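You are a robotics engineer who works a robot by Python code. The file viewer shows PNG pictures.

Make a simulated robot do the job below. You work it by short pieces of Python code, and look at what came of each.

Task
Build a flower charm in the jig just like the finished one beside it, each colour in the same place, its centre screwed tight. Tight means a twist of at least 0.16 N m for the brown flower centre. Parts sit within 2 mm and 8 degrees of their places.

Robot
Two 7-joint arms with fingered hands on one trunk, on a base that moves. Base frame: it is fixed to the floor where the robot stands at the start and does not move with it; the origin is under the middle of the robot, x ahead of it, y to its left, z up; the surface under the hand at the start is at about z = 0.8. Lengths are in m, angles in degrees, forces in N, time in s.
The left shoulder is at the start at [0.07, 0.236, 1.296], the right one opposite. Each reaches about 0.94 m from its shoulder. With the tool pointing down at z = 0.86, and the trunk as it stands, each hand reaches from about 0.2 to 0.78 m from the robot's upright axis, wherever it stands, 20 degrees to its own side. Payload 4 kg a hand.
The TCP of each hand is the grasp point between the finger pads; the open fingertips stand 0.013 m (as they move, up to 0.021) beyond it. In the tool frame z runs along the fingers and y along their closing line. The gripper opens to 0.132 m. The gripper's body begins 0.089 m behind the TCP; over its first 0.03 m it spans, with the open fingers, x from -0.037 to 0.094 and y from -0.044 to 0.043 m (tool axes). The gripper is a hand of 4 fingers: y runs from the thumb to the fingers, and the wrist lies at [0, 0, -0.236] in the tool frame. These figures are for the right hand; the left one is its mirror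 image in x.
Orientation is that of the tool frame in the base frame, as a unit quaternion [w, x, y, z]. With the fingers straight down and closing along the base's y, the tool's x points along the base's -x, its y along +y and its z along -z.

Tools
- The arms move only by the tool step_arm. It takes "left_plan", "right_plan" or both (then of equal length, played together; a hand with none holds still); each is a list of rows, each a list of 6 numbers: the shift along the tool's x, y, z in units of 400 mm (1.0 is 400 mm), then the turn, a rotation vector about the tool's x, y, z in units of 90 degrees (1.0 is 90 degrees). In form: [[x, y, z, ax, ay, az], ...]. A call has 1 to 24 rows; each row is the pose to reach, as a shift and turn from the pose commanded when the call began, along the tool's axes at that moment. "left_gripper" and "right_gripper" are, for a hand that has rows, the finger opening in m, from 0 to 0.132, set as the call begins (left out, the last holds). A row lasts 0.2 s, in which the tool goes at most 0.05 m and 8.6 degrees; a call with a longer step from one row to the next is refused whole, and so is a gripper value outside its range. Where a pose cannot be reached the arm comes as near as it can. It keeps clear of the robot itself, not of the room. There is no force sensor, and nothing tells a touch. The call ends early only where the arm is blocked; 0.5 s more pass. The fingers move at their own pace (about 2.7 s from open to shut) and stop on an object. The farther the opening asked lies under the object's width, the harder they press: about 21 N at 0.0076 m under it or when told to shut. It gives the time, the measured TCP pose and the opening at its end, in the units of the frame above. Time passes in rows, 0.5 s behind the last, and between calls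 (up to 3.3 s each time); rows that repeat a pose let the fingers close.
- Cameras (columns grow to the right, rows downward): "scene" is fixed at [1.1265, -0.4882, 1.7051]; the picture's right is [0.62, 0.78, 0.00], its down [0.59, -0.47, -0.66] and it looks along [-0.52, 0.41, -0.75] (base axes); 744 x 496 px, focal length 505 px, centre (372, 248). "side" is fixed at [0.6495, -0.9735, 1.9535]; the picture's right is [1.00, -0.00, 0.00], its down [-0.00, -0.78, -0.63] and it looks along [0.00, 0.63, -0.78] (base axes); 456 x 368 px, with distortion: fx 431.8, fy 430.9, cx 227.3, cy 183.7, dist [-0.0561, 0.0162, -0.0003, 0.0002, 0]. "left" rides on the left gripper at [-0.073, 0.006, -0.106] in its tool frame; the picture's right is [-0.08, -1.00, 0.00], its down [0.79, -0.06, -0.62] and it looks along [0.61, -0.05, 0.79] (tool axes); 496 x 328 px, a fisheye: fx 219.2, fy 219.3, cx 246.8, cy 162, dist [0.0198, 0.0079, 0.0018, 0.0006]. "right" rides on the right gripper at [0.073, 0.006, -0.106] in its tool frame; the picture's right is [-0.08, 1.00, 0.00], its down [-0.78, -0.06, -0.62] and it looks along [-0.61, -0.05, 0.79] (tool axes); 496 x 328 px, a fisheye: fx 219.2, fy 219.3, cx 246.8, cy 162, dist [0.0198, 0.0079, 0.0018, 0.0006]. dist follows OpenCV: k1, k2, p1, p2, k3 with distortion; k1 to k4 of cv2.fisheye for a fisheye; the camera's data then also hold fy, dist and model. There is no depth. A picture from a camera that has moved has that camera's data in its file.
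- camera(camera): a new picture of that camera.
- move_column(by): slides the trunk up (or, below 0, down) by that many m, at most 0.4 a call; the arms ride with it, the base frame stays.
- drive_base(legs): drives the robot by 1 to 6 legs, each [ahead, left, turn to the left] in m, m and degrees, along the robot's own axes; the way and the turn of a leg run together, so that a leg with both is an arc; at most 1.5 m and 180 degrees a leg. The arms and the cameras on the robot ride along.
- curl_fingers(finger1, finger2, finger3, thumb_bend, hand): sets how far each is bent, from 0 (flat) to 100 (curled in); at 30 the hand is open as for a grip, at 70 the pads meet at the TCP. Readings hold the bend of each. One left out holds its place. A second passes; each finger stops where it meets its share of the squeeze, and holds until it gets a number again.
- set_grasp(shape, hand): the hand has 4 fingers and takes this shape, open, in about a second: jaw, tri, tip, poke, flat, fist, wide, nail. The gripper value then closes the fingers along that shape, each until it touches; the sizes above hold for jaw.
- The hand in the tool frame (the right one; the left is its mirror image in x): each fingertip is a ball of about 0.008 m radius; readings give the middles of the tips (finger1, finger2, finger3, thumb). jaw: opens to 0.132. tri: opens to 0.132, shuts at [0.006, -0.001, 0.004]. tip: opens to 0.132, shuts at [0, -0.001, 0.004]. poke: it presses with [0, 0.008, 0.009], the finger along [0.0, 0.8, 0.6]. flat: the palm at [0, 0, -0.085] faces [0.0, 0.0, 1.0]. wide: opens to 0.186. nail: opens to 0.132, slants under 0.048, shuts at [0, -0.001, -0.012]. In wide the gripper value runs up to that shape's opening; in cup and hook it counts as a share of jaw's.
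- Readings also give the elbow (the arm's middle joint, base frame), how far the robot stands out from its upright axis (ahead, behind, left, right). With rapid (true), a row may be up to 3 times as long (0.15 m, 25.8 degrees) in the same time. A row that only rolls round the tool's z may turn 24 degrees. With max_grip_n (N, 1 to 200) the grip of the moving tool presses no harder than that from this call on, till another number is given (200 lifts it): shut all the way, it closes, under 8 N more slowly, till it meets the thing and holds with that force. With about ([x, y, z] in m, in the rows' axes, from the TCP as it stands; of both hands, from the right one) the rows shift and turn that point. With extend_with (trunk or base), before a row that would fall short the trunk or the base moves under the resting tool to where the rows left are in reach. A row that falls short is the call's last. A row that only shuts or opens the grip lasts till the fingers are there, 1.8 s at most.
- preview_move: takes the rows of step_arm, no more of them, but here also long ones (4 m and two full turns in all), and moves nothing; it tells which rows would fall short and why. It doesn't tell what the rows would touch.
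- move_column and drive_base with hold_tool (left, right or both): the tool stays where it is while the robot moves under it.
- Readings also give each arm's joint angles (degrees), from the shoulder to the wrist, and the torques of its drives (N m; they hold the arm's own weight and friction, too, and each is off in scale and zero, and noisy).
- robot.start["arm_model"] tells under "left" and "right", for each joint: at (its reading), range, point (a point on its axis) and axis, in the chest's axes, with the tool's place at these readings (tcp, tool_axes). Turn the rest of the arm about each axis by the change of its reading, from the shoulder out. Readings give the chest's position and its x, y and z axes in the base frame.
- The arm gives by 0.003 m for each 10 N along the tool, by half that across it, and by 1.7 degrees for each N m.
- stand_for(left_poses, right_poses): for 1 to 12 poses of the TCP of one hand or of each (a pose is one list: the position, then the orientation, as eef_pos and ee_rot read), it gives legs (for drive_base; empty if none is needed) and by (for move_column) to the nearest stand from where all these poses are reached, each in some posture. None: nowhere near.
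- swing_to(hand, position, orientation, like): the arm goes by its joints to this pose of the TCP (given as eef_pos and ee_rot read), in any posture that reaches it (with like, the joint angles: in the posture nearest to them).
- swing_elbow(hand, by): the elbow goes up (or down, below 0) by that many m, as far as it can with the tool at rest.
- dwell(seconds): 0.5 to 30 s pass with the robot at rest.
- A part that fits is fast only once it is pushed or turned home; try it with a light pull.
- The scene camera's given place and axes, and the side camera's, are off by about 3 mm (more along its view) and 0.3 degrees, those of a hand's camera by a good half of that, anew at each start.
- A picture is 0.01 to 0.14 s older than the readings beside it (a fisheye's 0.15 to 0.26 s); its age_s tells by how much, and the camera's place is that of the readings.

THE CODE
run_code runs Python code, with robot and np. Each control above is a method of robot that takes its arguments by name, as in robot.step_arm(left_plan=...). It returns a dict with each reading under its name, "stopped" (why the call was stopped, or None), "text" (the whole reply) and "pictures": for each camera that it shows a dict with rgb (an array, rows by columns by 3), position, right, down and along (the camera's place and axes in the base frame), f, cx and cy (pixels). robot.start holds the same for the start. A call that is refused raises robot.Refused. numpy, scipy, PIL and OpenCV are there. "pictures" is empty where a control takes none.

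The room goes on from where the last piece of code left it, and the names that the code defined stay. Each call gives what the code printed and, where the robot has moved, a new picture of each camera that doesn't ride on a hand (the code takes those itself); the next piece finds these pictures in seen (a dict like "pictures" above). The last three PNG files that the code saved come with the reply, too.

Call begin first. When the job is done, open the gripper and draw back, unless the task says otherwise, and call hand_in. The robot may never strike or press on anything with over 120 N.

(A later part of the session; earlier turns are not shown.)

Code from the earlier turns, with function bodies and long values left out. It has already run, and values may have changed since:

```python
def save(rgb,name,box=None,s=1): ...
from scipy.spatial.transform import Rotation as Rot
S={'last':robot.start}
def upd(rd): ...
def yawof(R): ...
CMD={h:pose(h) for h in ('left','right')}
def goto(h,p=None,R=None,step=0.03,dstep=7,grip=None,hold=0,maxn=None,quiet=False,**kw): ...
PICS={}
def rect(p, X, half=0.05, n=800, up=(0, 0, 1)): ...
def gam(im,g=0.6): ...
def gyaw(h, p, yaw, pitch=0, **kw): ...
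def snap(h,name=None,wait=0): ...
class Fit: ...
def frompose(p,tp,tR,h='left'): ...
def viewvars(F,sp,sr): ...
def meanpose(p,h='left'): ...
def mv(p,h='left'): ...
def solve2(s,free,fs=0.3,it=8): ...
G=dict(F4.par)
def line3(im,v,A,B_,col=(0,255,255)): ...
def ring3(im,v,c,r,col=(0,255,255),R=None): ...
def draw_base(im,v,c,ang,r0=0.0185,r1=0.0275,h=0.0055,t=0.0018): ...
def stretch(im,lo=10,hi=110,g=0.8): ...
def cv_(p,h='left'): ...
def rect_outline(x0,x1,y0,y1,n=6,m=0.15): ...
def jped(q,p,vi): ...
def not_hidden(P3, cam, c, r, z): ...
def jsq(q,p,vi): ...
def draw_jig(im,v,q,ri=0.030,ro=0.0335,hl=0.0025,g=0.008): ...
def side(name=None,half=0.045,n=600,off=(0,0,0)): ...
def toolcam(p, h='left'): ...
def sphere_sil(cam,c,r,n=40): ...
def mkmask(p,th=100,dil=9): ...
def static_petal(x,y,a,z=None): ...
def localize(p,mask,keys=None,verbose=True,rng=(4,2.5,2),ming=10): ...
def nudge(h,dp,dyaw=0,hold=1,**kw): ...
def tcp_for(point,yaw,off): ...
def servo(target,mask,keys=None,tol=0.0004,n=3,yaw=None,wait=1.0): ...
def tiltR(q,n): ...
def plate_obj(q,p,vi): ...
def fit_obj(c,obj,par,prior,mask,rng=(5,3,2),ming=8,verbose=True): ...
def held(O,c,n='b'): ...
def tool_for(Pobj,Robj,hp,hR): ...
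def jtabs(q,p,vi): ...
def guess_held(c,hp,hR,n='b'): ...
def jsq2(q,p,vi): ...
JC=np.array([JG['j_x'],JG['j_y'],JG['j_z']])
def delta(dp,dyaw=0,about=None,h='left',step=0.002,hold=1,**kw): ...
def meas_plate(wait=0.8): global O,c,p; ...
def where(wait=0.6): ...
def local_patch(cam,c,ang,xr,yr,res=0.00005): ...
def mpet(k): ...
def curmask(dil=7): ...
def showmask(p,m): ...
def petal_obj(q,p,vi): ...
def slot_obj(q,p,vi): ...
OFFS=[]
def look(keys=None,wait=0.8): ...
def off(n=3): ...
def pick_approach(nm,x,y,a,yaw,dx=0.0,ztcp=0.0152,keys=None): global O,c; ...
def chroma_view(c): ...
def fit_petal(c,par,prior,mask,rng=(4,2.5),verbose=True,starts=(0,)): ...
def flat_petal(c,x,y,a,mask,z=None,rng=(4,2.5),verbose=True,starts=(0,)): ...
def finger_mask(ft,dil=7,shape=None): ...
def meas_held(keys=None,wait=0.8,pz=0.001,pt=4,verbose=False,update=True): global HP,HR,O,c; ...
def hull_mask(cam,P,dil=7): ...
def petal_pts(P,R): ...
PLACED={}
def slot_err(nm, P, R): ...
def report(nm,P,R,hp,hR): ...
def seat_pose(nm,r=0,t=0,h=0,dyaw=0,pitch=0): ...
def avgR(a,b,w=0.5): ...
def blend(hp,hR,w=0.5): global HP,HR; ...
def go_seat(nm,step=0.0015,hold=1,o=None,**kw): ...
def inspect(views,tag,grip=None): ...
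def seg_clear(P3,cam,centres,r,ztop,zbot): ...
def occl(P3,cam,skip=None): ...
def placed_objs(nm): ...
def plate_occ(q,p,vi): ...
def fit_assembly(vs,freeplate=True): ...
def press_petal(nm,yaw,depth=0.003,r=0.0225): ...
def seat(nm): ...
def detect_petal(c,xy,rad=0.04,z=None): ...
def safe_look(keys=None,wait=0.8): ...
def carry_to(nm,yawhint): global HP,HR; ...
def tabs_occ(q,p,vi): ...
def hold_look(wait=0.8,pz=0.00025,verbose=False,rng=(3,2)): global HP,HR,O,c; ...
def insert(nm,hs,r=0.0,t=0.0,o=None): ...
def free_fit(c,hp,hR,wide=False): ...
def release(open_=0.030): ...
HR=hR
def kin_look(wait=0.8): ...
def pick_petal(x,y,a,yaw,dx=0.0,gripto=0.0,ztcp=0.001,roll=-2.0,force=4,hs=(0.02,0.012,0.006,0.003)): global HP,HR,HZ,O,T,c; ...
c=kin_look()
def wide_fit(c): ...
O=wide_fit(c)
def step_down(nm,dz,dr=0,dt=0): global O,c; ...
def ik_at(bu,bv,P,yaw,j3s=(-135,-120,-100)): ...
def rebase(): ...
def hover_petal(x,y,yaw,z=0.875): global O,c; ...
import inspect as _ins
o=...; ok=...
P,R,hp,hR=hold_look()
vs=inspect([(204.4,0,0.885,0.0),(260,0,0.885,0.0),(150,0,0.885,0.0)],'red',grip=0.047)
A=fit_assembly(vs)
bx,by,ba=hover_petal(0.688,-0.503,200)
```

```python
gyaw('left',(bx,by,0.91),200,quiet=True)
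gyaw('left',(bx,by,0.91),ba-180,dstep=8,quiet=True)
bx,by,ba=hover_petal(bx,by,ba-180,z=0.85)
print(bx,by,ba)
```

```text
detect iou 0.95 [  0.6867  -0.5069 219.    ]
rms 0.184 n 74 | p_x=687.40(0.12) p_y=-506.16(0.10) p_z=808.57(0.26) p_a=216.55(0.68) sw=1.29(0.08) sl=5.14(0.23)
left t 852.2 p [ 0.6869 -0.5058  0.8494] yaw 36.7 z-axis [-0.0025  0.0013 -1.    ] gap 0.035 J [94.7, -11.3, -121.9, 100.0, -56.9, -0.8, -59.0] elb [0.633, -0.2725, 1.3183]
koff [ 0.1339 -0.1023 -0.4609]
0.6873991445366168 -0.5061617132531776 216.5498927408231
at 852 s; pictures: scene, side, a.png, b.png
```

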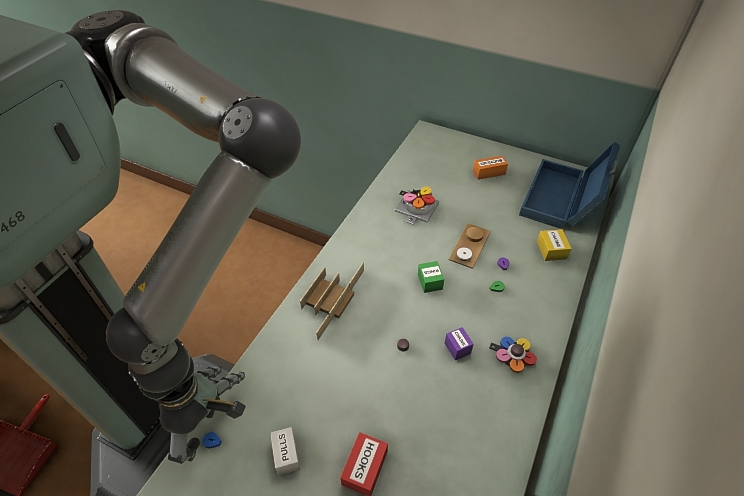

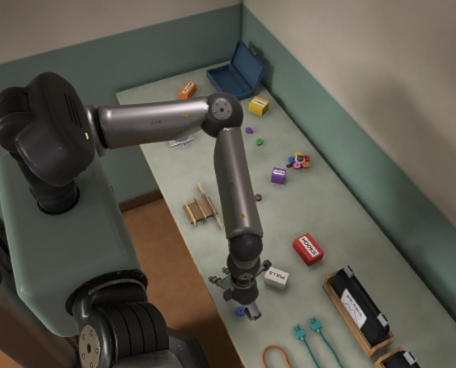

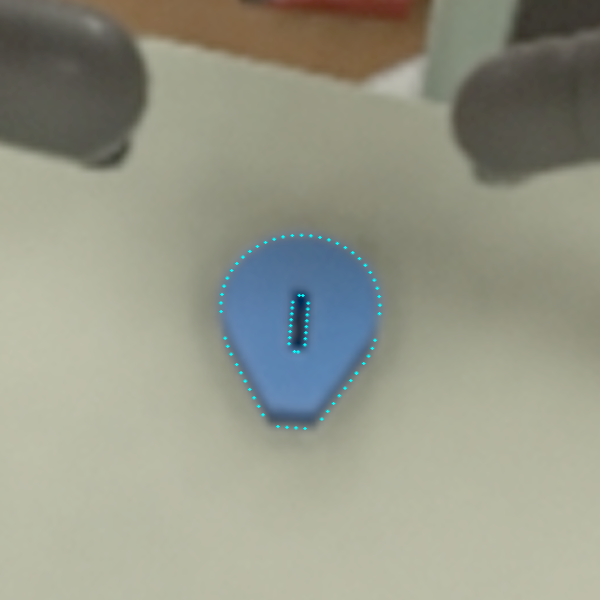

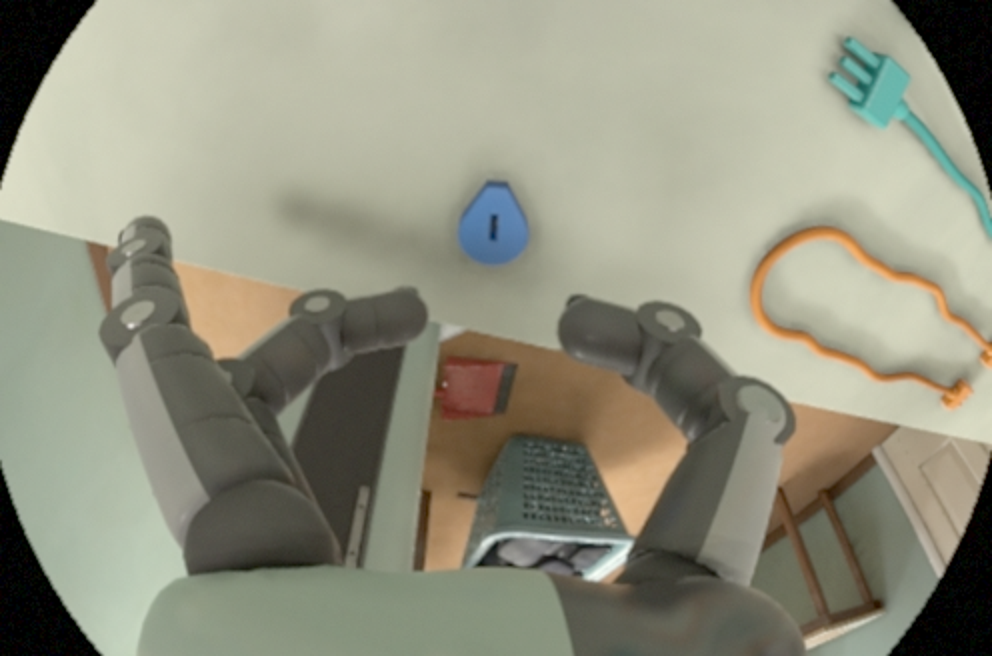

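```python
OFF=np.array([0.0003,0.0006,0.0])
pick_petal(bx,by,ba,ba-180,dx=-0.0007,ztcp=0.0012)
```

```text
tool-T [-0.55 -0.92 20.29] a 216.3 rms 0.16 koff [-0.3 -0.1  0.3]
tool-T [-0.83  0.67 12.27] a 216.2 rms 0.19 koff [-1.8  0.6  0.7]
tool-T [0.01 0.01 5.79] a 216.8 rms 0.19 koff [-0.2  1.2  0.1]
tool-T [0.1  0.57 3.11] a 216.5 rms 0.17 koff [-0.1  0.3  0.6]
down (tool axes) [-0.1  -0.18  0.16]
in tool mm [ 0.79 -1.2  -5.74] yaw rel 179.93 tilt in tool [-0.09  1.82]
in tool mm [ 0.79 -1.2  -5.74] yaw rel 179.93 tilt in tool [-0.09  1.82]
free:in tool mm [ 0.76 -1.14 -6.  ] yaw rel -179.99 tilt in tool [1.85 2.74]
0.0194 [[-0.0228, 0.0919, -0.0038], [-0.0003, 0.0159, -0.0107], [0.0228, 0.0893, -0.0031], [0.0001, -0.0217, -0.0128]]
in tool mm [ 0.79 -1.2  -5.74] yaw rel 179.93 tilt in tool [-0.09  1.82]
in tool mm [ 1.45 -1.73 -4.92] yaw rel 179.94 tilt in tool [0.87 3.2 ]
0.0196 [[-0.0228, 0.0919, -0.0038], [-0.0003, 0.0159, -0.0107], [0.0228, 0.0893, -0.0031], [0.0001, -0.0217, -0.0128]]
in tool mm [ 1.21 -1.67 -5.28] yaw rel 179.70 tilt in tool [1.32 2.99]
0.0196
at 871 s; pictures: scene, side, a.png
```

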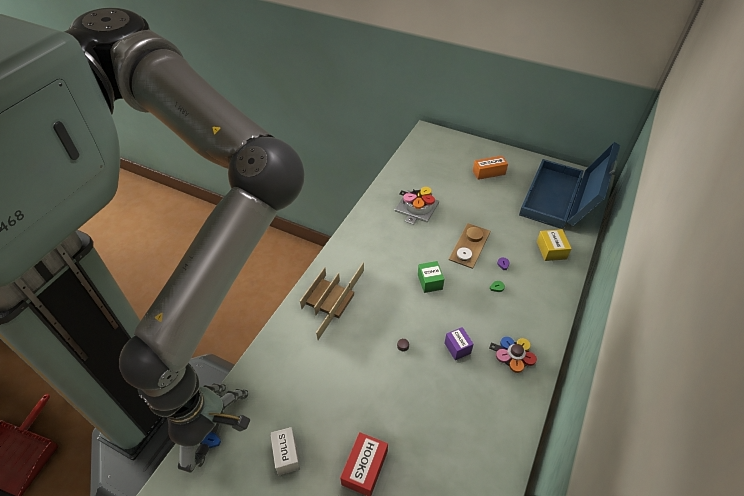

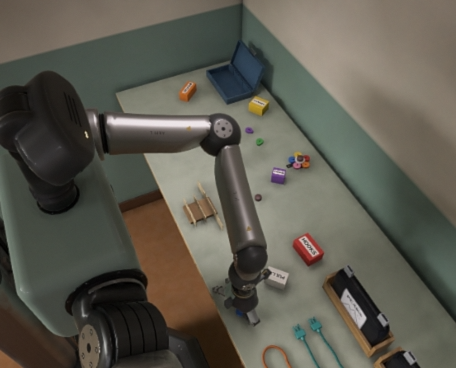

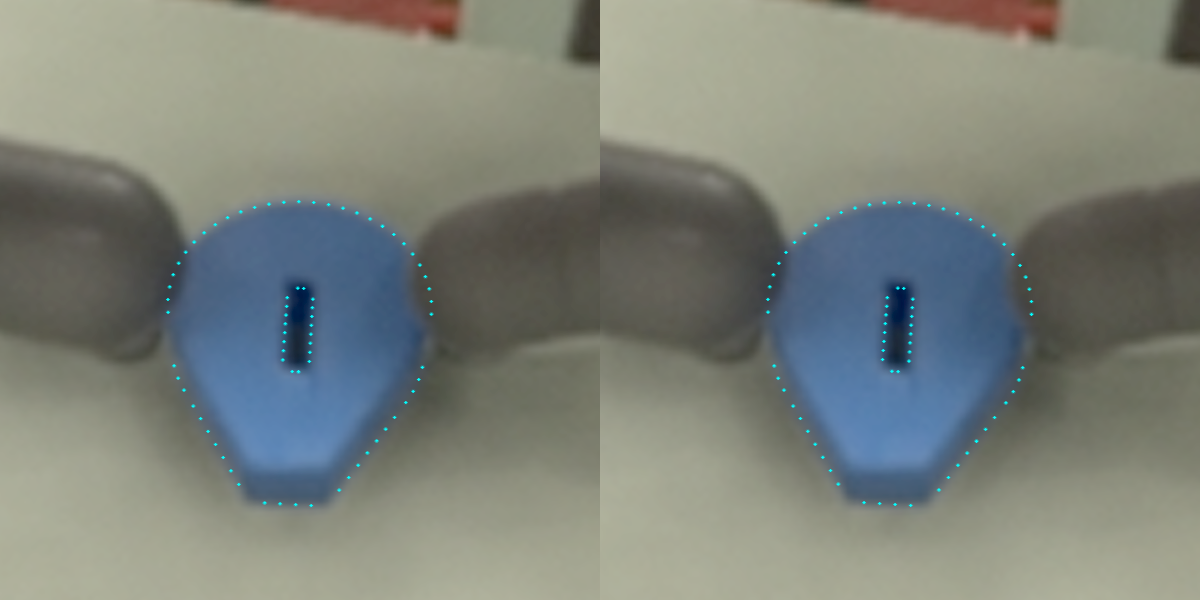

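```python
HZ=-0.0055; nm='blue'
P=CMD['left'][0].copy(); P[2]=0.83; goto('left',P,None,step=0.008,quiet=True)
gyaw('left',(0.70,-0.47,0.93),45,step=0.02,quiet=True,hold=0)
tp,tR=seat_pose(nm,h=0.016); y=yawof(tR); y+=360*round((349-y)/360); print(tp,y)
gyaw('left',(0.67,-0.2,0.93),170,step=0.03,dstep=8,quiet=True,hold=0)
gyaw('left',(tp[0]+0.01,tp[1]-0.02,0.93),y-10,step=0.03,dstep=8)
gyaw('left',(tp[0],tp[1],0.885),y,step=0.012,dstep=6)
OFFS.clear()
P,R,hp,hR=hold_look(wait=1.0); report(nm,P,R,hp,hR)
print(np.round(hR.as_rotvec(degrees=True),1),np.round((HR.inv()*hR).as_rotvec(degrees=True),1),S['last']['left_finger_gap'])
save(np.hstack([c['L'].draw(0,JC,0.06,700,0.8),O.draw(0,P,0.03,700)]),'a.png'); save(gam(c['rgb']),'b.png',None,2)
```

```text
[0.4476 0.187  0.8527] 349.42146567239064
err mm [ 1.5 -0.3 -2.1] deg 0.19 | left t 883.0 p [0.4591 0.1667 0.9279] yaw -20.7 z-axis [ 0.0004  0.002  -1.    ] gap 0.0196 J [89.4, 79.5, -102.9, 78.3, -76.5, 2.6, 132.8] elb [0.2287, 0.0091, 1.3062]
err mm [ 0.7  0.6 -1.1] deg 0.23 | left t 884.5 p [0.4483 0.1876 0.8839] yaw -10.8 z-axis [ 0.002  -0.0002 -1.    ] gap 0.0196 J [82.7, 76.7, -103.9, 70.2, -69.4, 5.5, 138.4] elb [0.2429, 0.0107, 1.2953]
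slot r,t,h [-0.34 -1.11 47.6 ] roll,pitch,yaw [ 2.8  1.5 -0.9] | hand [ 0.94 -1.69 -5.49] off [ 0.3  1.2 -1.1] rms 0.34/340 0.16
[-177.2   -1.2   -2. ] [-0.2 -0.1 -0.5] 0.0196
at 885 s; pictures: scene, side, a.png, b.png
```

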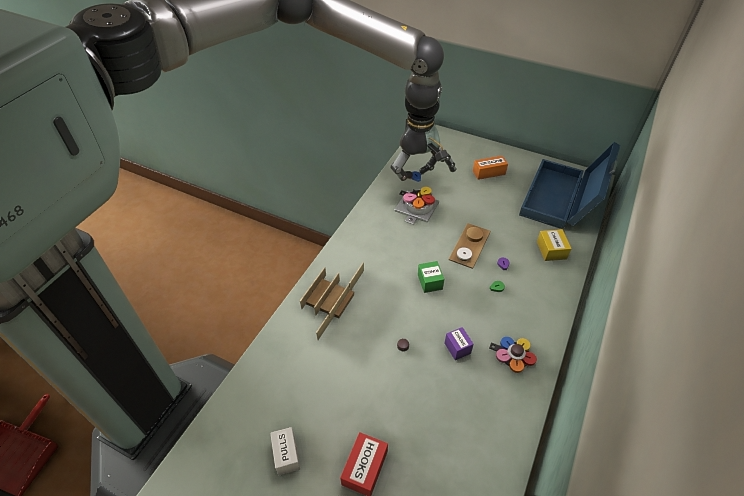

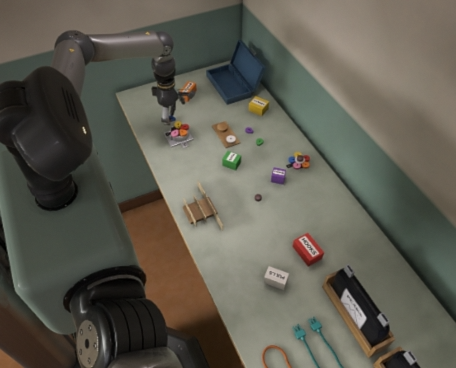

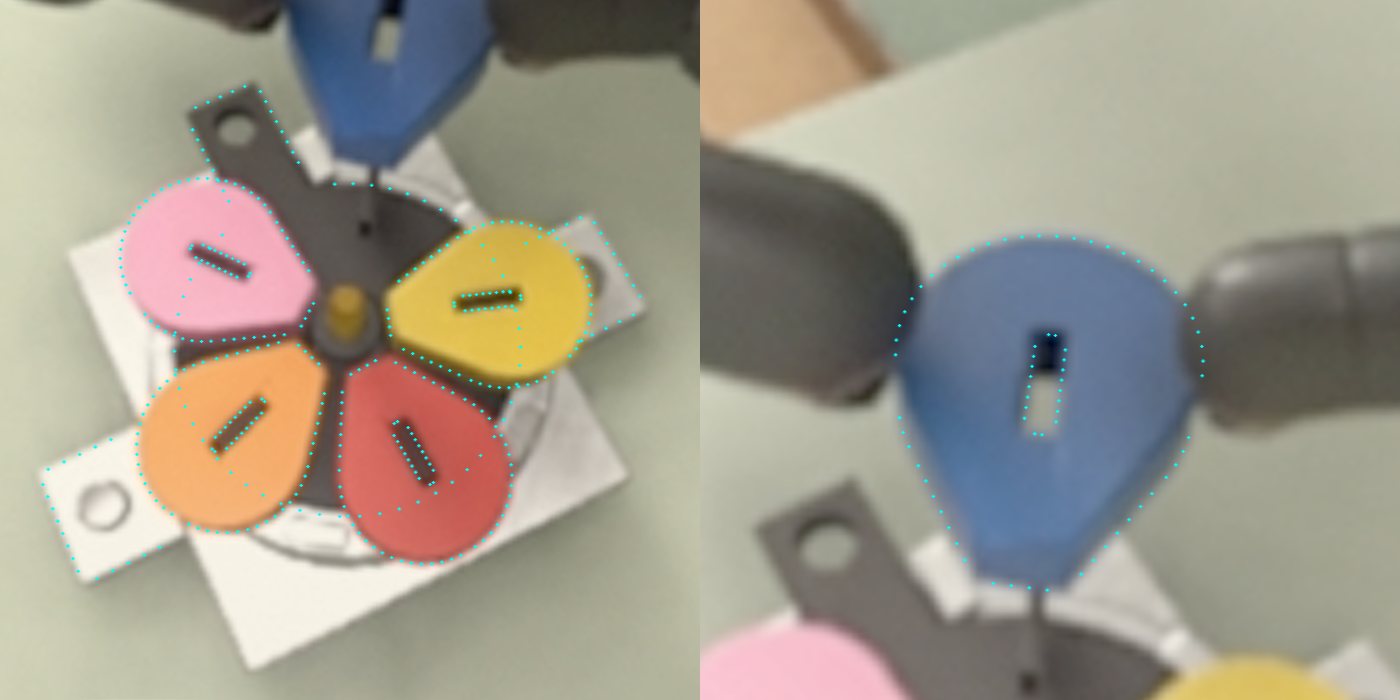

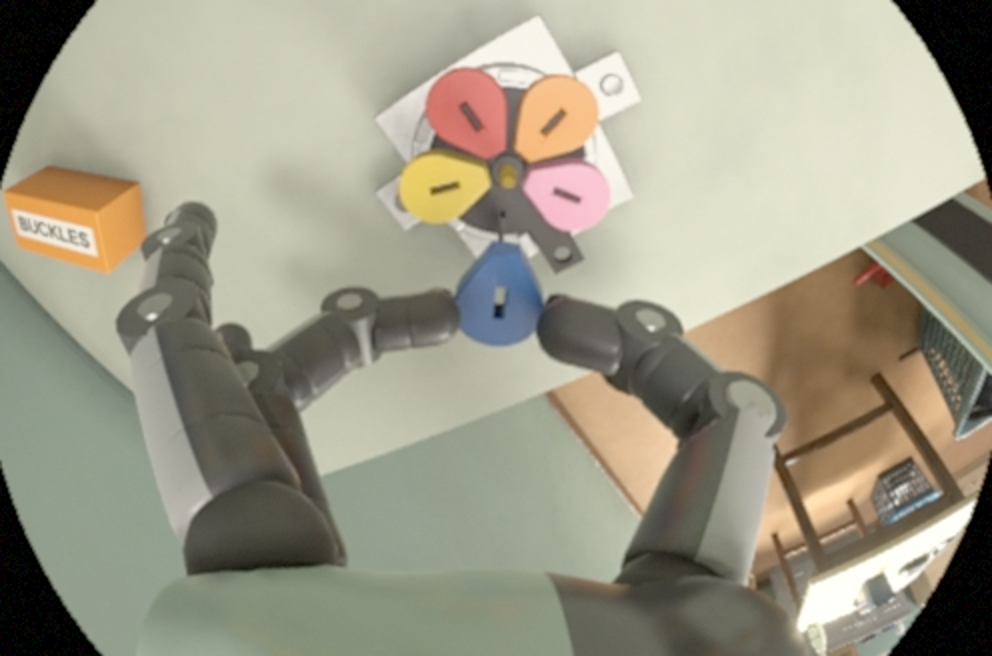

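```python
blend(hp,hR,0.7); OFF=OFFS[-1].copy()
tp,tR=seat_pose(nm,h=0.016)
goto('left',tp-OFF,tR,step=0.008,hold=1,quiet=True); OFFS.clear()
P,R,hp,hR=hold_look(); report(nm,P,R,hp,hR); blend(hp,hR,0.6)
go_seat(nm,h=0.0105,step=0.003); P,R,hp,hR=hold_look(); report(nm,P,R,hp,hR); blend(hp,hR,0.5)
go_seat(nm,h=0.0075,r=-0.0004); P,R,hp,hR=hold_look(); d,rv=report(nm,P,R,hp,hR); blend(hp,hR,0.33)
save(np.hstack([c['L'].draw(0,JC,0.06,700,0.8),O.draw(0,P,0.03,700)]),'a.png')
```

```text
slot r,t,h [ 0.28  0.01 16.99] roll,pitch,yaw [-0.8 -0.5  0.5] | hand [ 0.8  -1.8  -5.54] off [-0.1  1.3 -0.2] rms 0.40/315 0.18
slot r,t,h [ 0.45 -0.16  9.31] roll,pitch,yaw [-1.3  1.1 11.2] | hand [ 1.12 -1.92 -5.46] off [-0.5  0.8 -1.4] rms 0.43/312 0.28
slot r,t,h [-0.56  0.25  7.2 ] roll,pitch,yaw [-0.   1.2 -5.1] | hand [ 1.26 -1.56 -5.4 ] off [-0.1  0.8 -1.1] rms 0.40/283 0.24
at 891 s; pictures: scene, side, a.png
```

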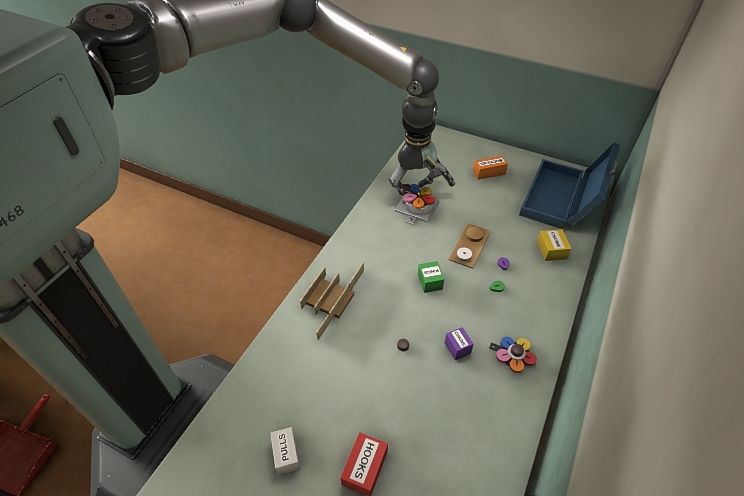

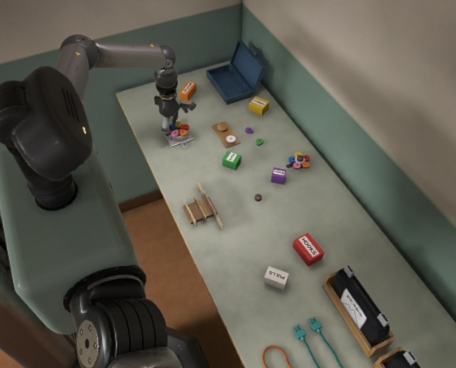

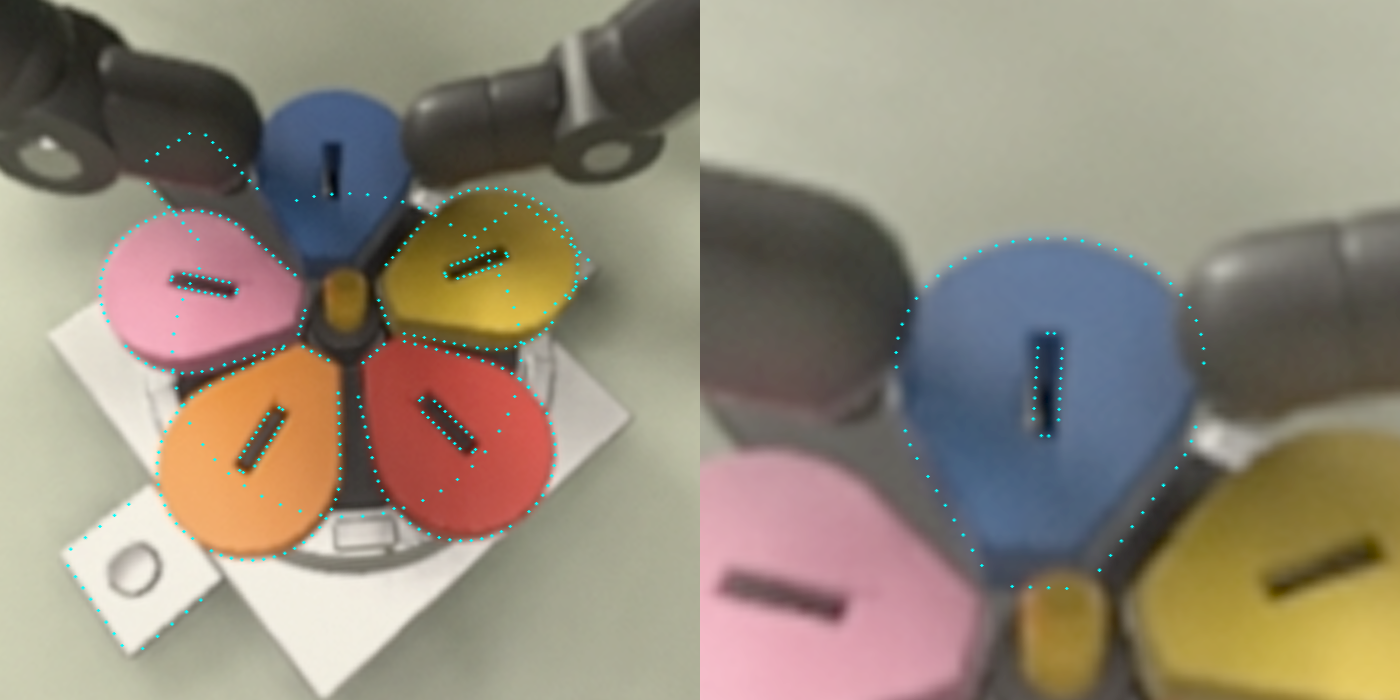

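```python
print(np.round(hR.as_rotvec(degrees=True),1))
HR=avgR(Rot.from_rotvec([-177.2,-1.2,-2.0],degrees=True),hR,0.3); HP=np.array([0.0009,-0.00172,-0.0055])
go_seat(nm,h=0.0085,r=-0.0004); P,R,hp,hR=hold_look(rng=(2,1.6)); d,rv=report(nm,P,R,hp,hR)
go_seat(nm,h=0.0075,r=-0.0004); P,R,hp,hR=hold_look(rng=(2,1.6)); d,rv=report(nm,P,R,hp,hR)
save(np.hstack([c['L'].draw(0,JC,0.06,700,0.8),O.draw(0,P,0.03,700)]),'a.png')
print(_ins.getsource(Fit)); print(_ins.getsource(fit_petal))
```

```text
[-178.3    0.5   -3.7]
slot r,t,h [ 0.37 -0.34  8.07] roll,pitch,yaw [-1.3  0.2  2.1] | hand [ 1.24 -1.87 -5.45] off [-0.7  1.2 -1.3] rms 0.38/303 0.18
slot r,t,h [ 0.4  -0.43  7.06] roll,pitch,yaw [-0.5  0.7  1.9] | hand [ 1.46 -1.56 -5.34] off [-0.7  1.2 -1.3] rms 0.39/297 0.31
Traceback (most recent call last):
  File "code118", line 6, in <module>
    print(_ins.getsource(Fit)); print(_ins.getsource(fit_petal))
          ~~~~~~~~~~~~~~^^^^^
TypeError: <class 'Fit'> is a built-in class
at 894 s; pictures: scene, side, a.png
```

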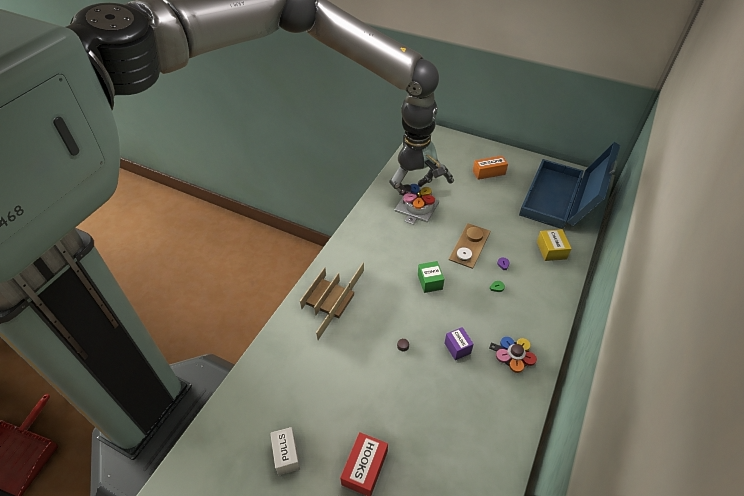

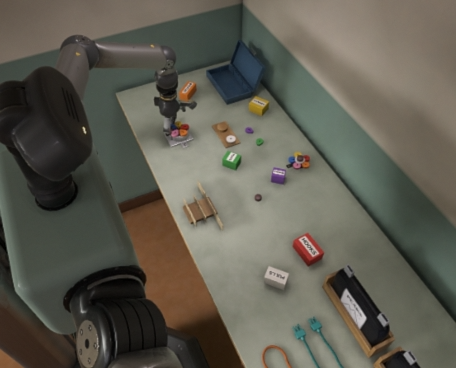

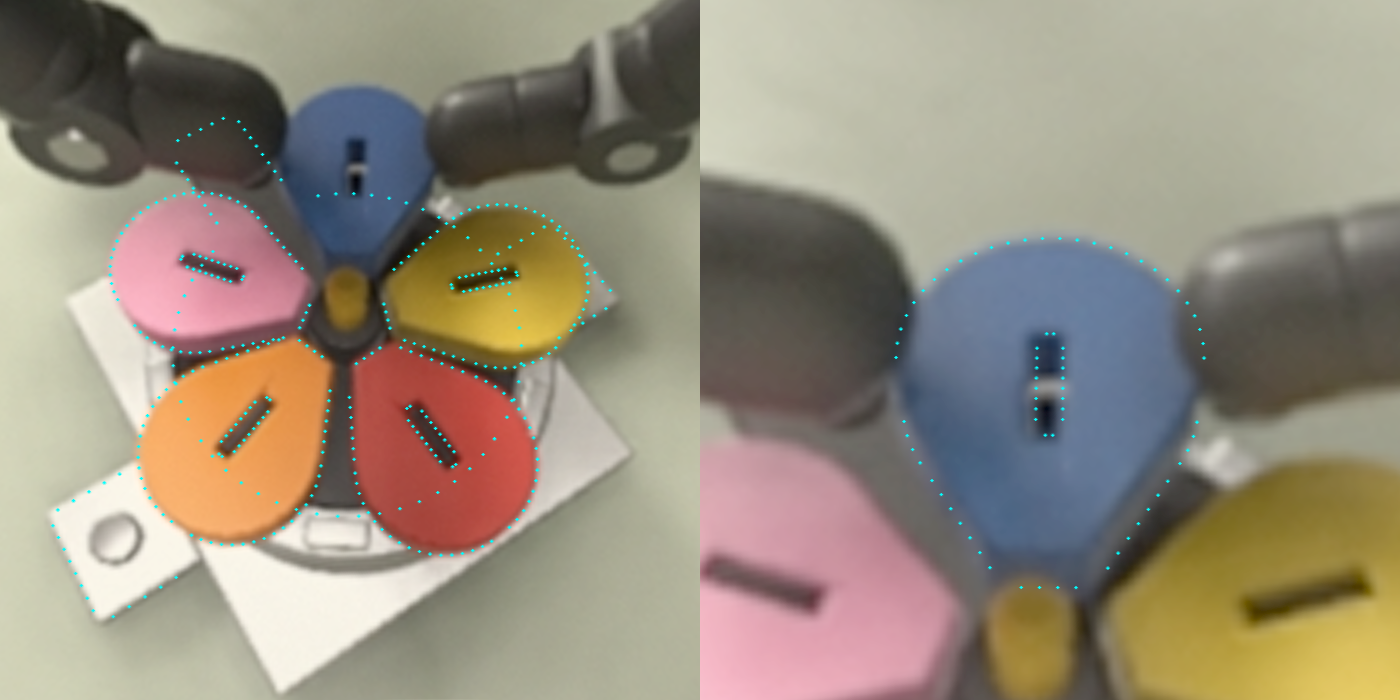

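```python
def fixed_err(nm):
    tp,tR=c['tool']; d,rv=slot_err(nm,tp+tR.apply(HP),tR*HR); print('   fixed',np.round(d*1000,2),np.round(rv,1)); return d
fixed_err(nm)
o=off(3); t0=np.array(S['last']['left_joint torques']); ims=[]
for h in (0.0066,0.0056,0.0046,0.0036):
    go_seat(nm,h=h,r=-0.0005,t=0,o=o,step=0.001); P,R,hp,hR=hold_look(rng=(2,1.6)); d,rv=report(nm,P,R,hp,hR); df=fixed_err(nm)
    print('   h %.1f'%(h*1000),np.round(np.array(S['last']['left_joint torques'])-t0,1))
    ims.append(gam(rect(c,seat(nm)[0]+[0,0,0.002],0.024,450)['rgb']))
    if np.linalg.norm(hp-HP)>0.0012 or df[2]-h>0.0013: print('blocked?'); break
save(np.hstack(ims),'a.png')
```

```text
fixed [-0.06 -0.11  7.15] [-0.1 -0.1  0.1]
slot r,t,h [ 0.55 -0.49  7.15] roll,pitch,yaw [-1.   1.9  3.2] | hand [ 1.73 -1.65 -5.33] off [-0.9  1.2 -0.7] rms 0.39/298 0.28
   fixed [-0.05 -0.11  7.16] [-0.1 -0.1  0.1]
   h 6.6 [ 0.6 -0.5 -0.4 -0.3  0.  -0.   0. ]
slot r,t,h [ 0.06 -0.34  6.19] roll,pitch,yaw [-0.6  0.1  1.6] | hand [ 1.17 -1.59 -5.47] off [-0.8  1.1 -0.6] rms 0.40/293 0.20
   fixed [-0.19 -0.04  6.2 ] [-0.  -0.1  0. ]
   h 5.6 [ 0.3 -0.1  0.2 -0.   0.  -0.  -0. ]
slot r,t,h [-0.03 -0.35  4.68] roll,pitch,yaw [-1.  -0.1  3. ] | hand [ 1.21 -1.59 -5.43] off [-0.6  1.  -1.1] rms 0.37/286 0.17
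   fixed [-0.35  0.08  4.73] [-0.1 -0.1  0.1]
   h 4.6 [ 0.1  0.3  0.  -0.1 -0.  -0.  -0. ]
slot r,t,h [-0.22 -0.81  3.85] roll,pitch,yaw [-1.5 -0.8  6.5] | hand [ 1.02 -1.82 -5.53] off [-0.5  1.4 -1. ] rms 0.41/279 0.32
   fixed [-0.45 -0.34  3.85] [-0.1 -0.1  0.2]
   h 3.6 [ 0.2  0.1  0.  -0.4  0.   0.  -0. ]
at 899 s; pictures: scene, side, a.png
```

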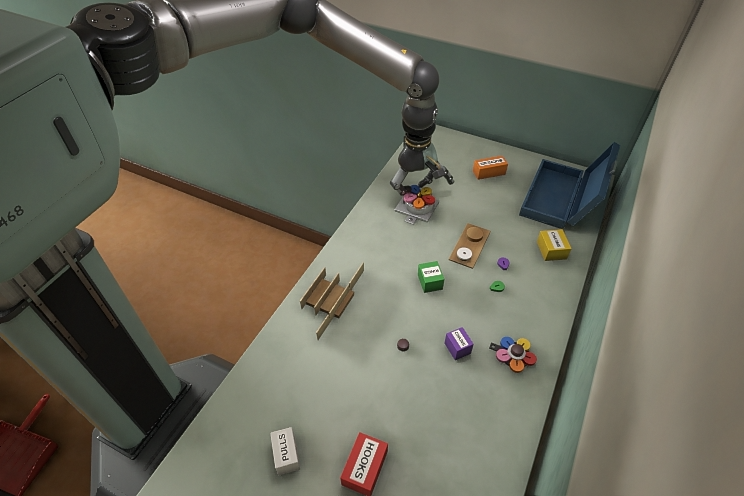

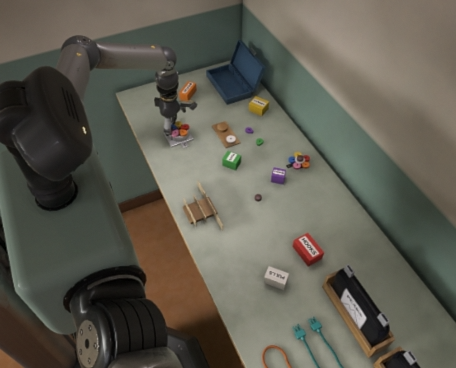

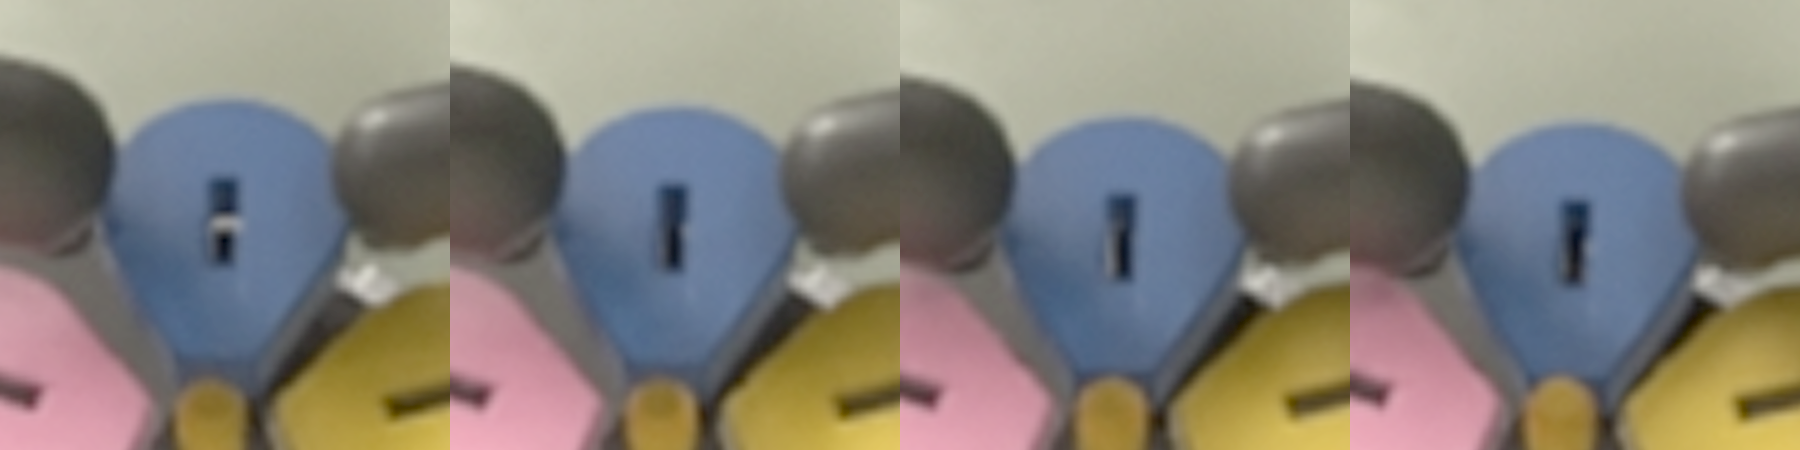

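```python
go_seat(nm,h=0.0028,r=-0.0005,t=0,o=o,step=0.001); P,R,hp,hR=hold_look(rng=(2,1.6)); d,rv=report(nm,P,R,hp,hR); df=fixed_err(nm); print(np.round(np.array(S['last']['left_joint torques'])-t0,1))
release(0.029)
vs=inspect([(349,0,0.885,0.0),(270,0,0.885,0.0),(190,0,0.885,0.0),(110,0,0.885,0.0)],'blue',grip=0.047)
PLACED['blue']=seat('blue'); A=fit_assembly(vs)
save(np.vstack([np.hstack([A.draw(i,JC,0.055,600,0.8) for i in r]) for r in ((0,1),(2,3))]),'a.png')
```

```text
slot r,t,h [ 0.51 -1.05  3.02] roll,pitch,yaw [-0.8  0.5  2.7] | hand [ 1.28 -1.32 -5.38] off [-1.1  1.6 -1. ] rms 0.43/275 0.33
   fixed [ 0.2  -0.41  3.07] [-0.1 -0.1  0.3]
[-0.2  0.1 -0.3 -0.2 -0.1 -0.1  0. ]
gap 0.029
rms 0.27 plate [ 0.49  0.35 -0.69]
orange r,t,h [0.38 0.21 0.64] roll,pitch,yaw [0.3 1.5 1.5]
pink r,t,h [ 0.06 -0.1   0.53] roll,pitch,yaw [ 0.8  1.8 -0.3]
yellow r,t,h [-0.21  0.43  0.65] roll,pitch,yaw [ 0.1  1.1 -0.5]
red r,t,h [0.12 0.03 0.6 ] roll,pitch,yaw [ 0.   1.  -0.1]
blue r,t,h [0.37 0.09 0.47] roll,pitch,yaw [-1.6  1.5 -0.4]
at 920 s; pictures: scene, side, a.png
```

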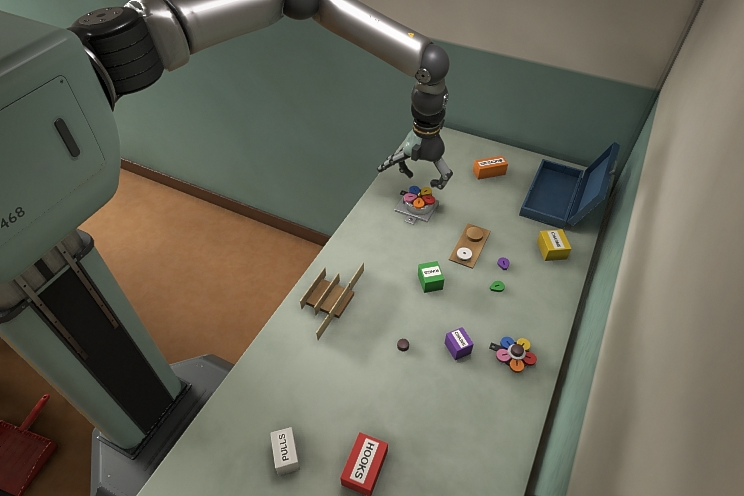

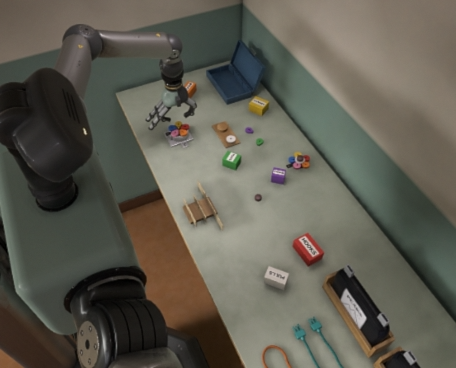

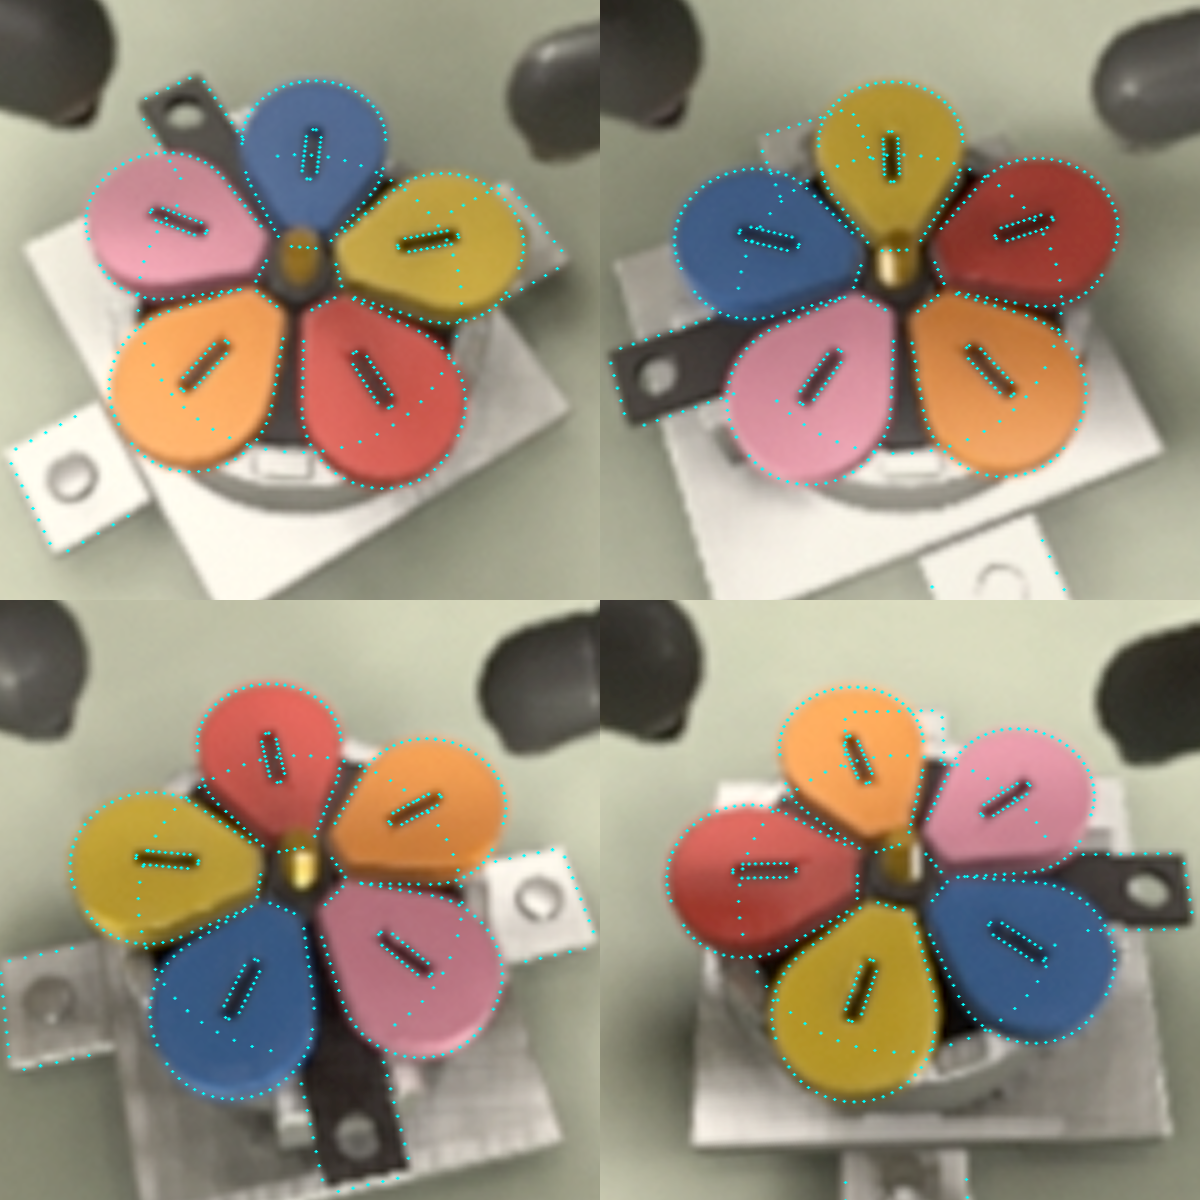

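```python
W=np.array([G['w_x'],G['w_y'],G['w_z']])
gyaw('left',(W[0],W[1],0.885),100,quiet=True)
for g in (0.019,0.027,0.034,0.042):
    rd=goto('left',grip=g,hold=5,quiet=True); rd=upd(robot.dwell(seconds=0.5)); print(g,rd['left_finger_gap'],rd['left_fingertips'],rd['left_bend'])
    p=snap('left','gap%d'%(g*1000))
save(np.vstack([gam(PICS['gap%d'%g]['rgb'])[110:210,150:350] for g in (19,27,34,42)]),'a.png',None,4)
save(gam(p['rgb']),'b.png',None,2)
```

```text
0.019 0.0195 [[-0.0233, 0.099, -0.0089], [-0.0001, 0.0169, -0.011], [0.0231, 0.1034, -0.0118], [-0.0001, -0.0199, -0.0124]] [3.0, 70.0, 1.0, 53.0]
0.027 0.0251 [[-0.0233, 0.099, -0.0089], [0.0002, 0.0209, -0.0107], [0.0231, 0.1034, -0.0118], [-0.0001, -0.0226, -0.0122]] [3.0, 67.0, 1.0, 50.0]
0.034 0.0322 [[-0.0233, 0.099, -0.0089], [-0.0002, 0.0244, -0.0102], [0.0231, 0.1034, -0.0118], [0.0008, -0.0259, -0.0128]] [3.0, 64.0, 1.0, 47.0]
0.042 0.0385 [[-0.0233, 0.099, -0.0089], [-0.0004, 0.0293, -0.0112], [0.0231, 0.1034, -0.0118], [0.0, -0.03, -0.0126]] [3.0, 61.0, 1.0, 42.0]
at 933 s; pictures: scene, side, a.png, b.png
```

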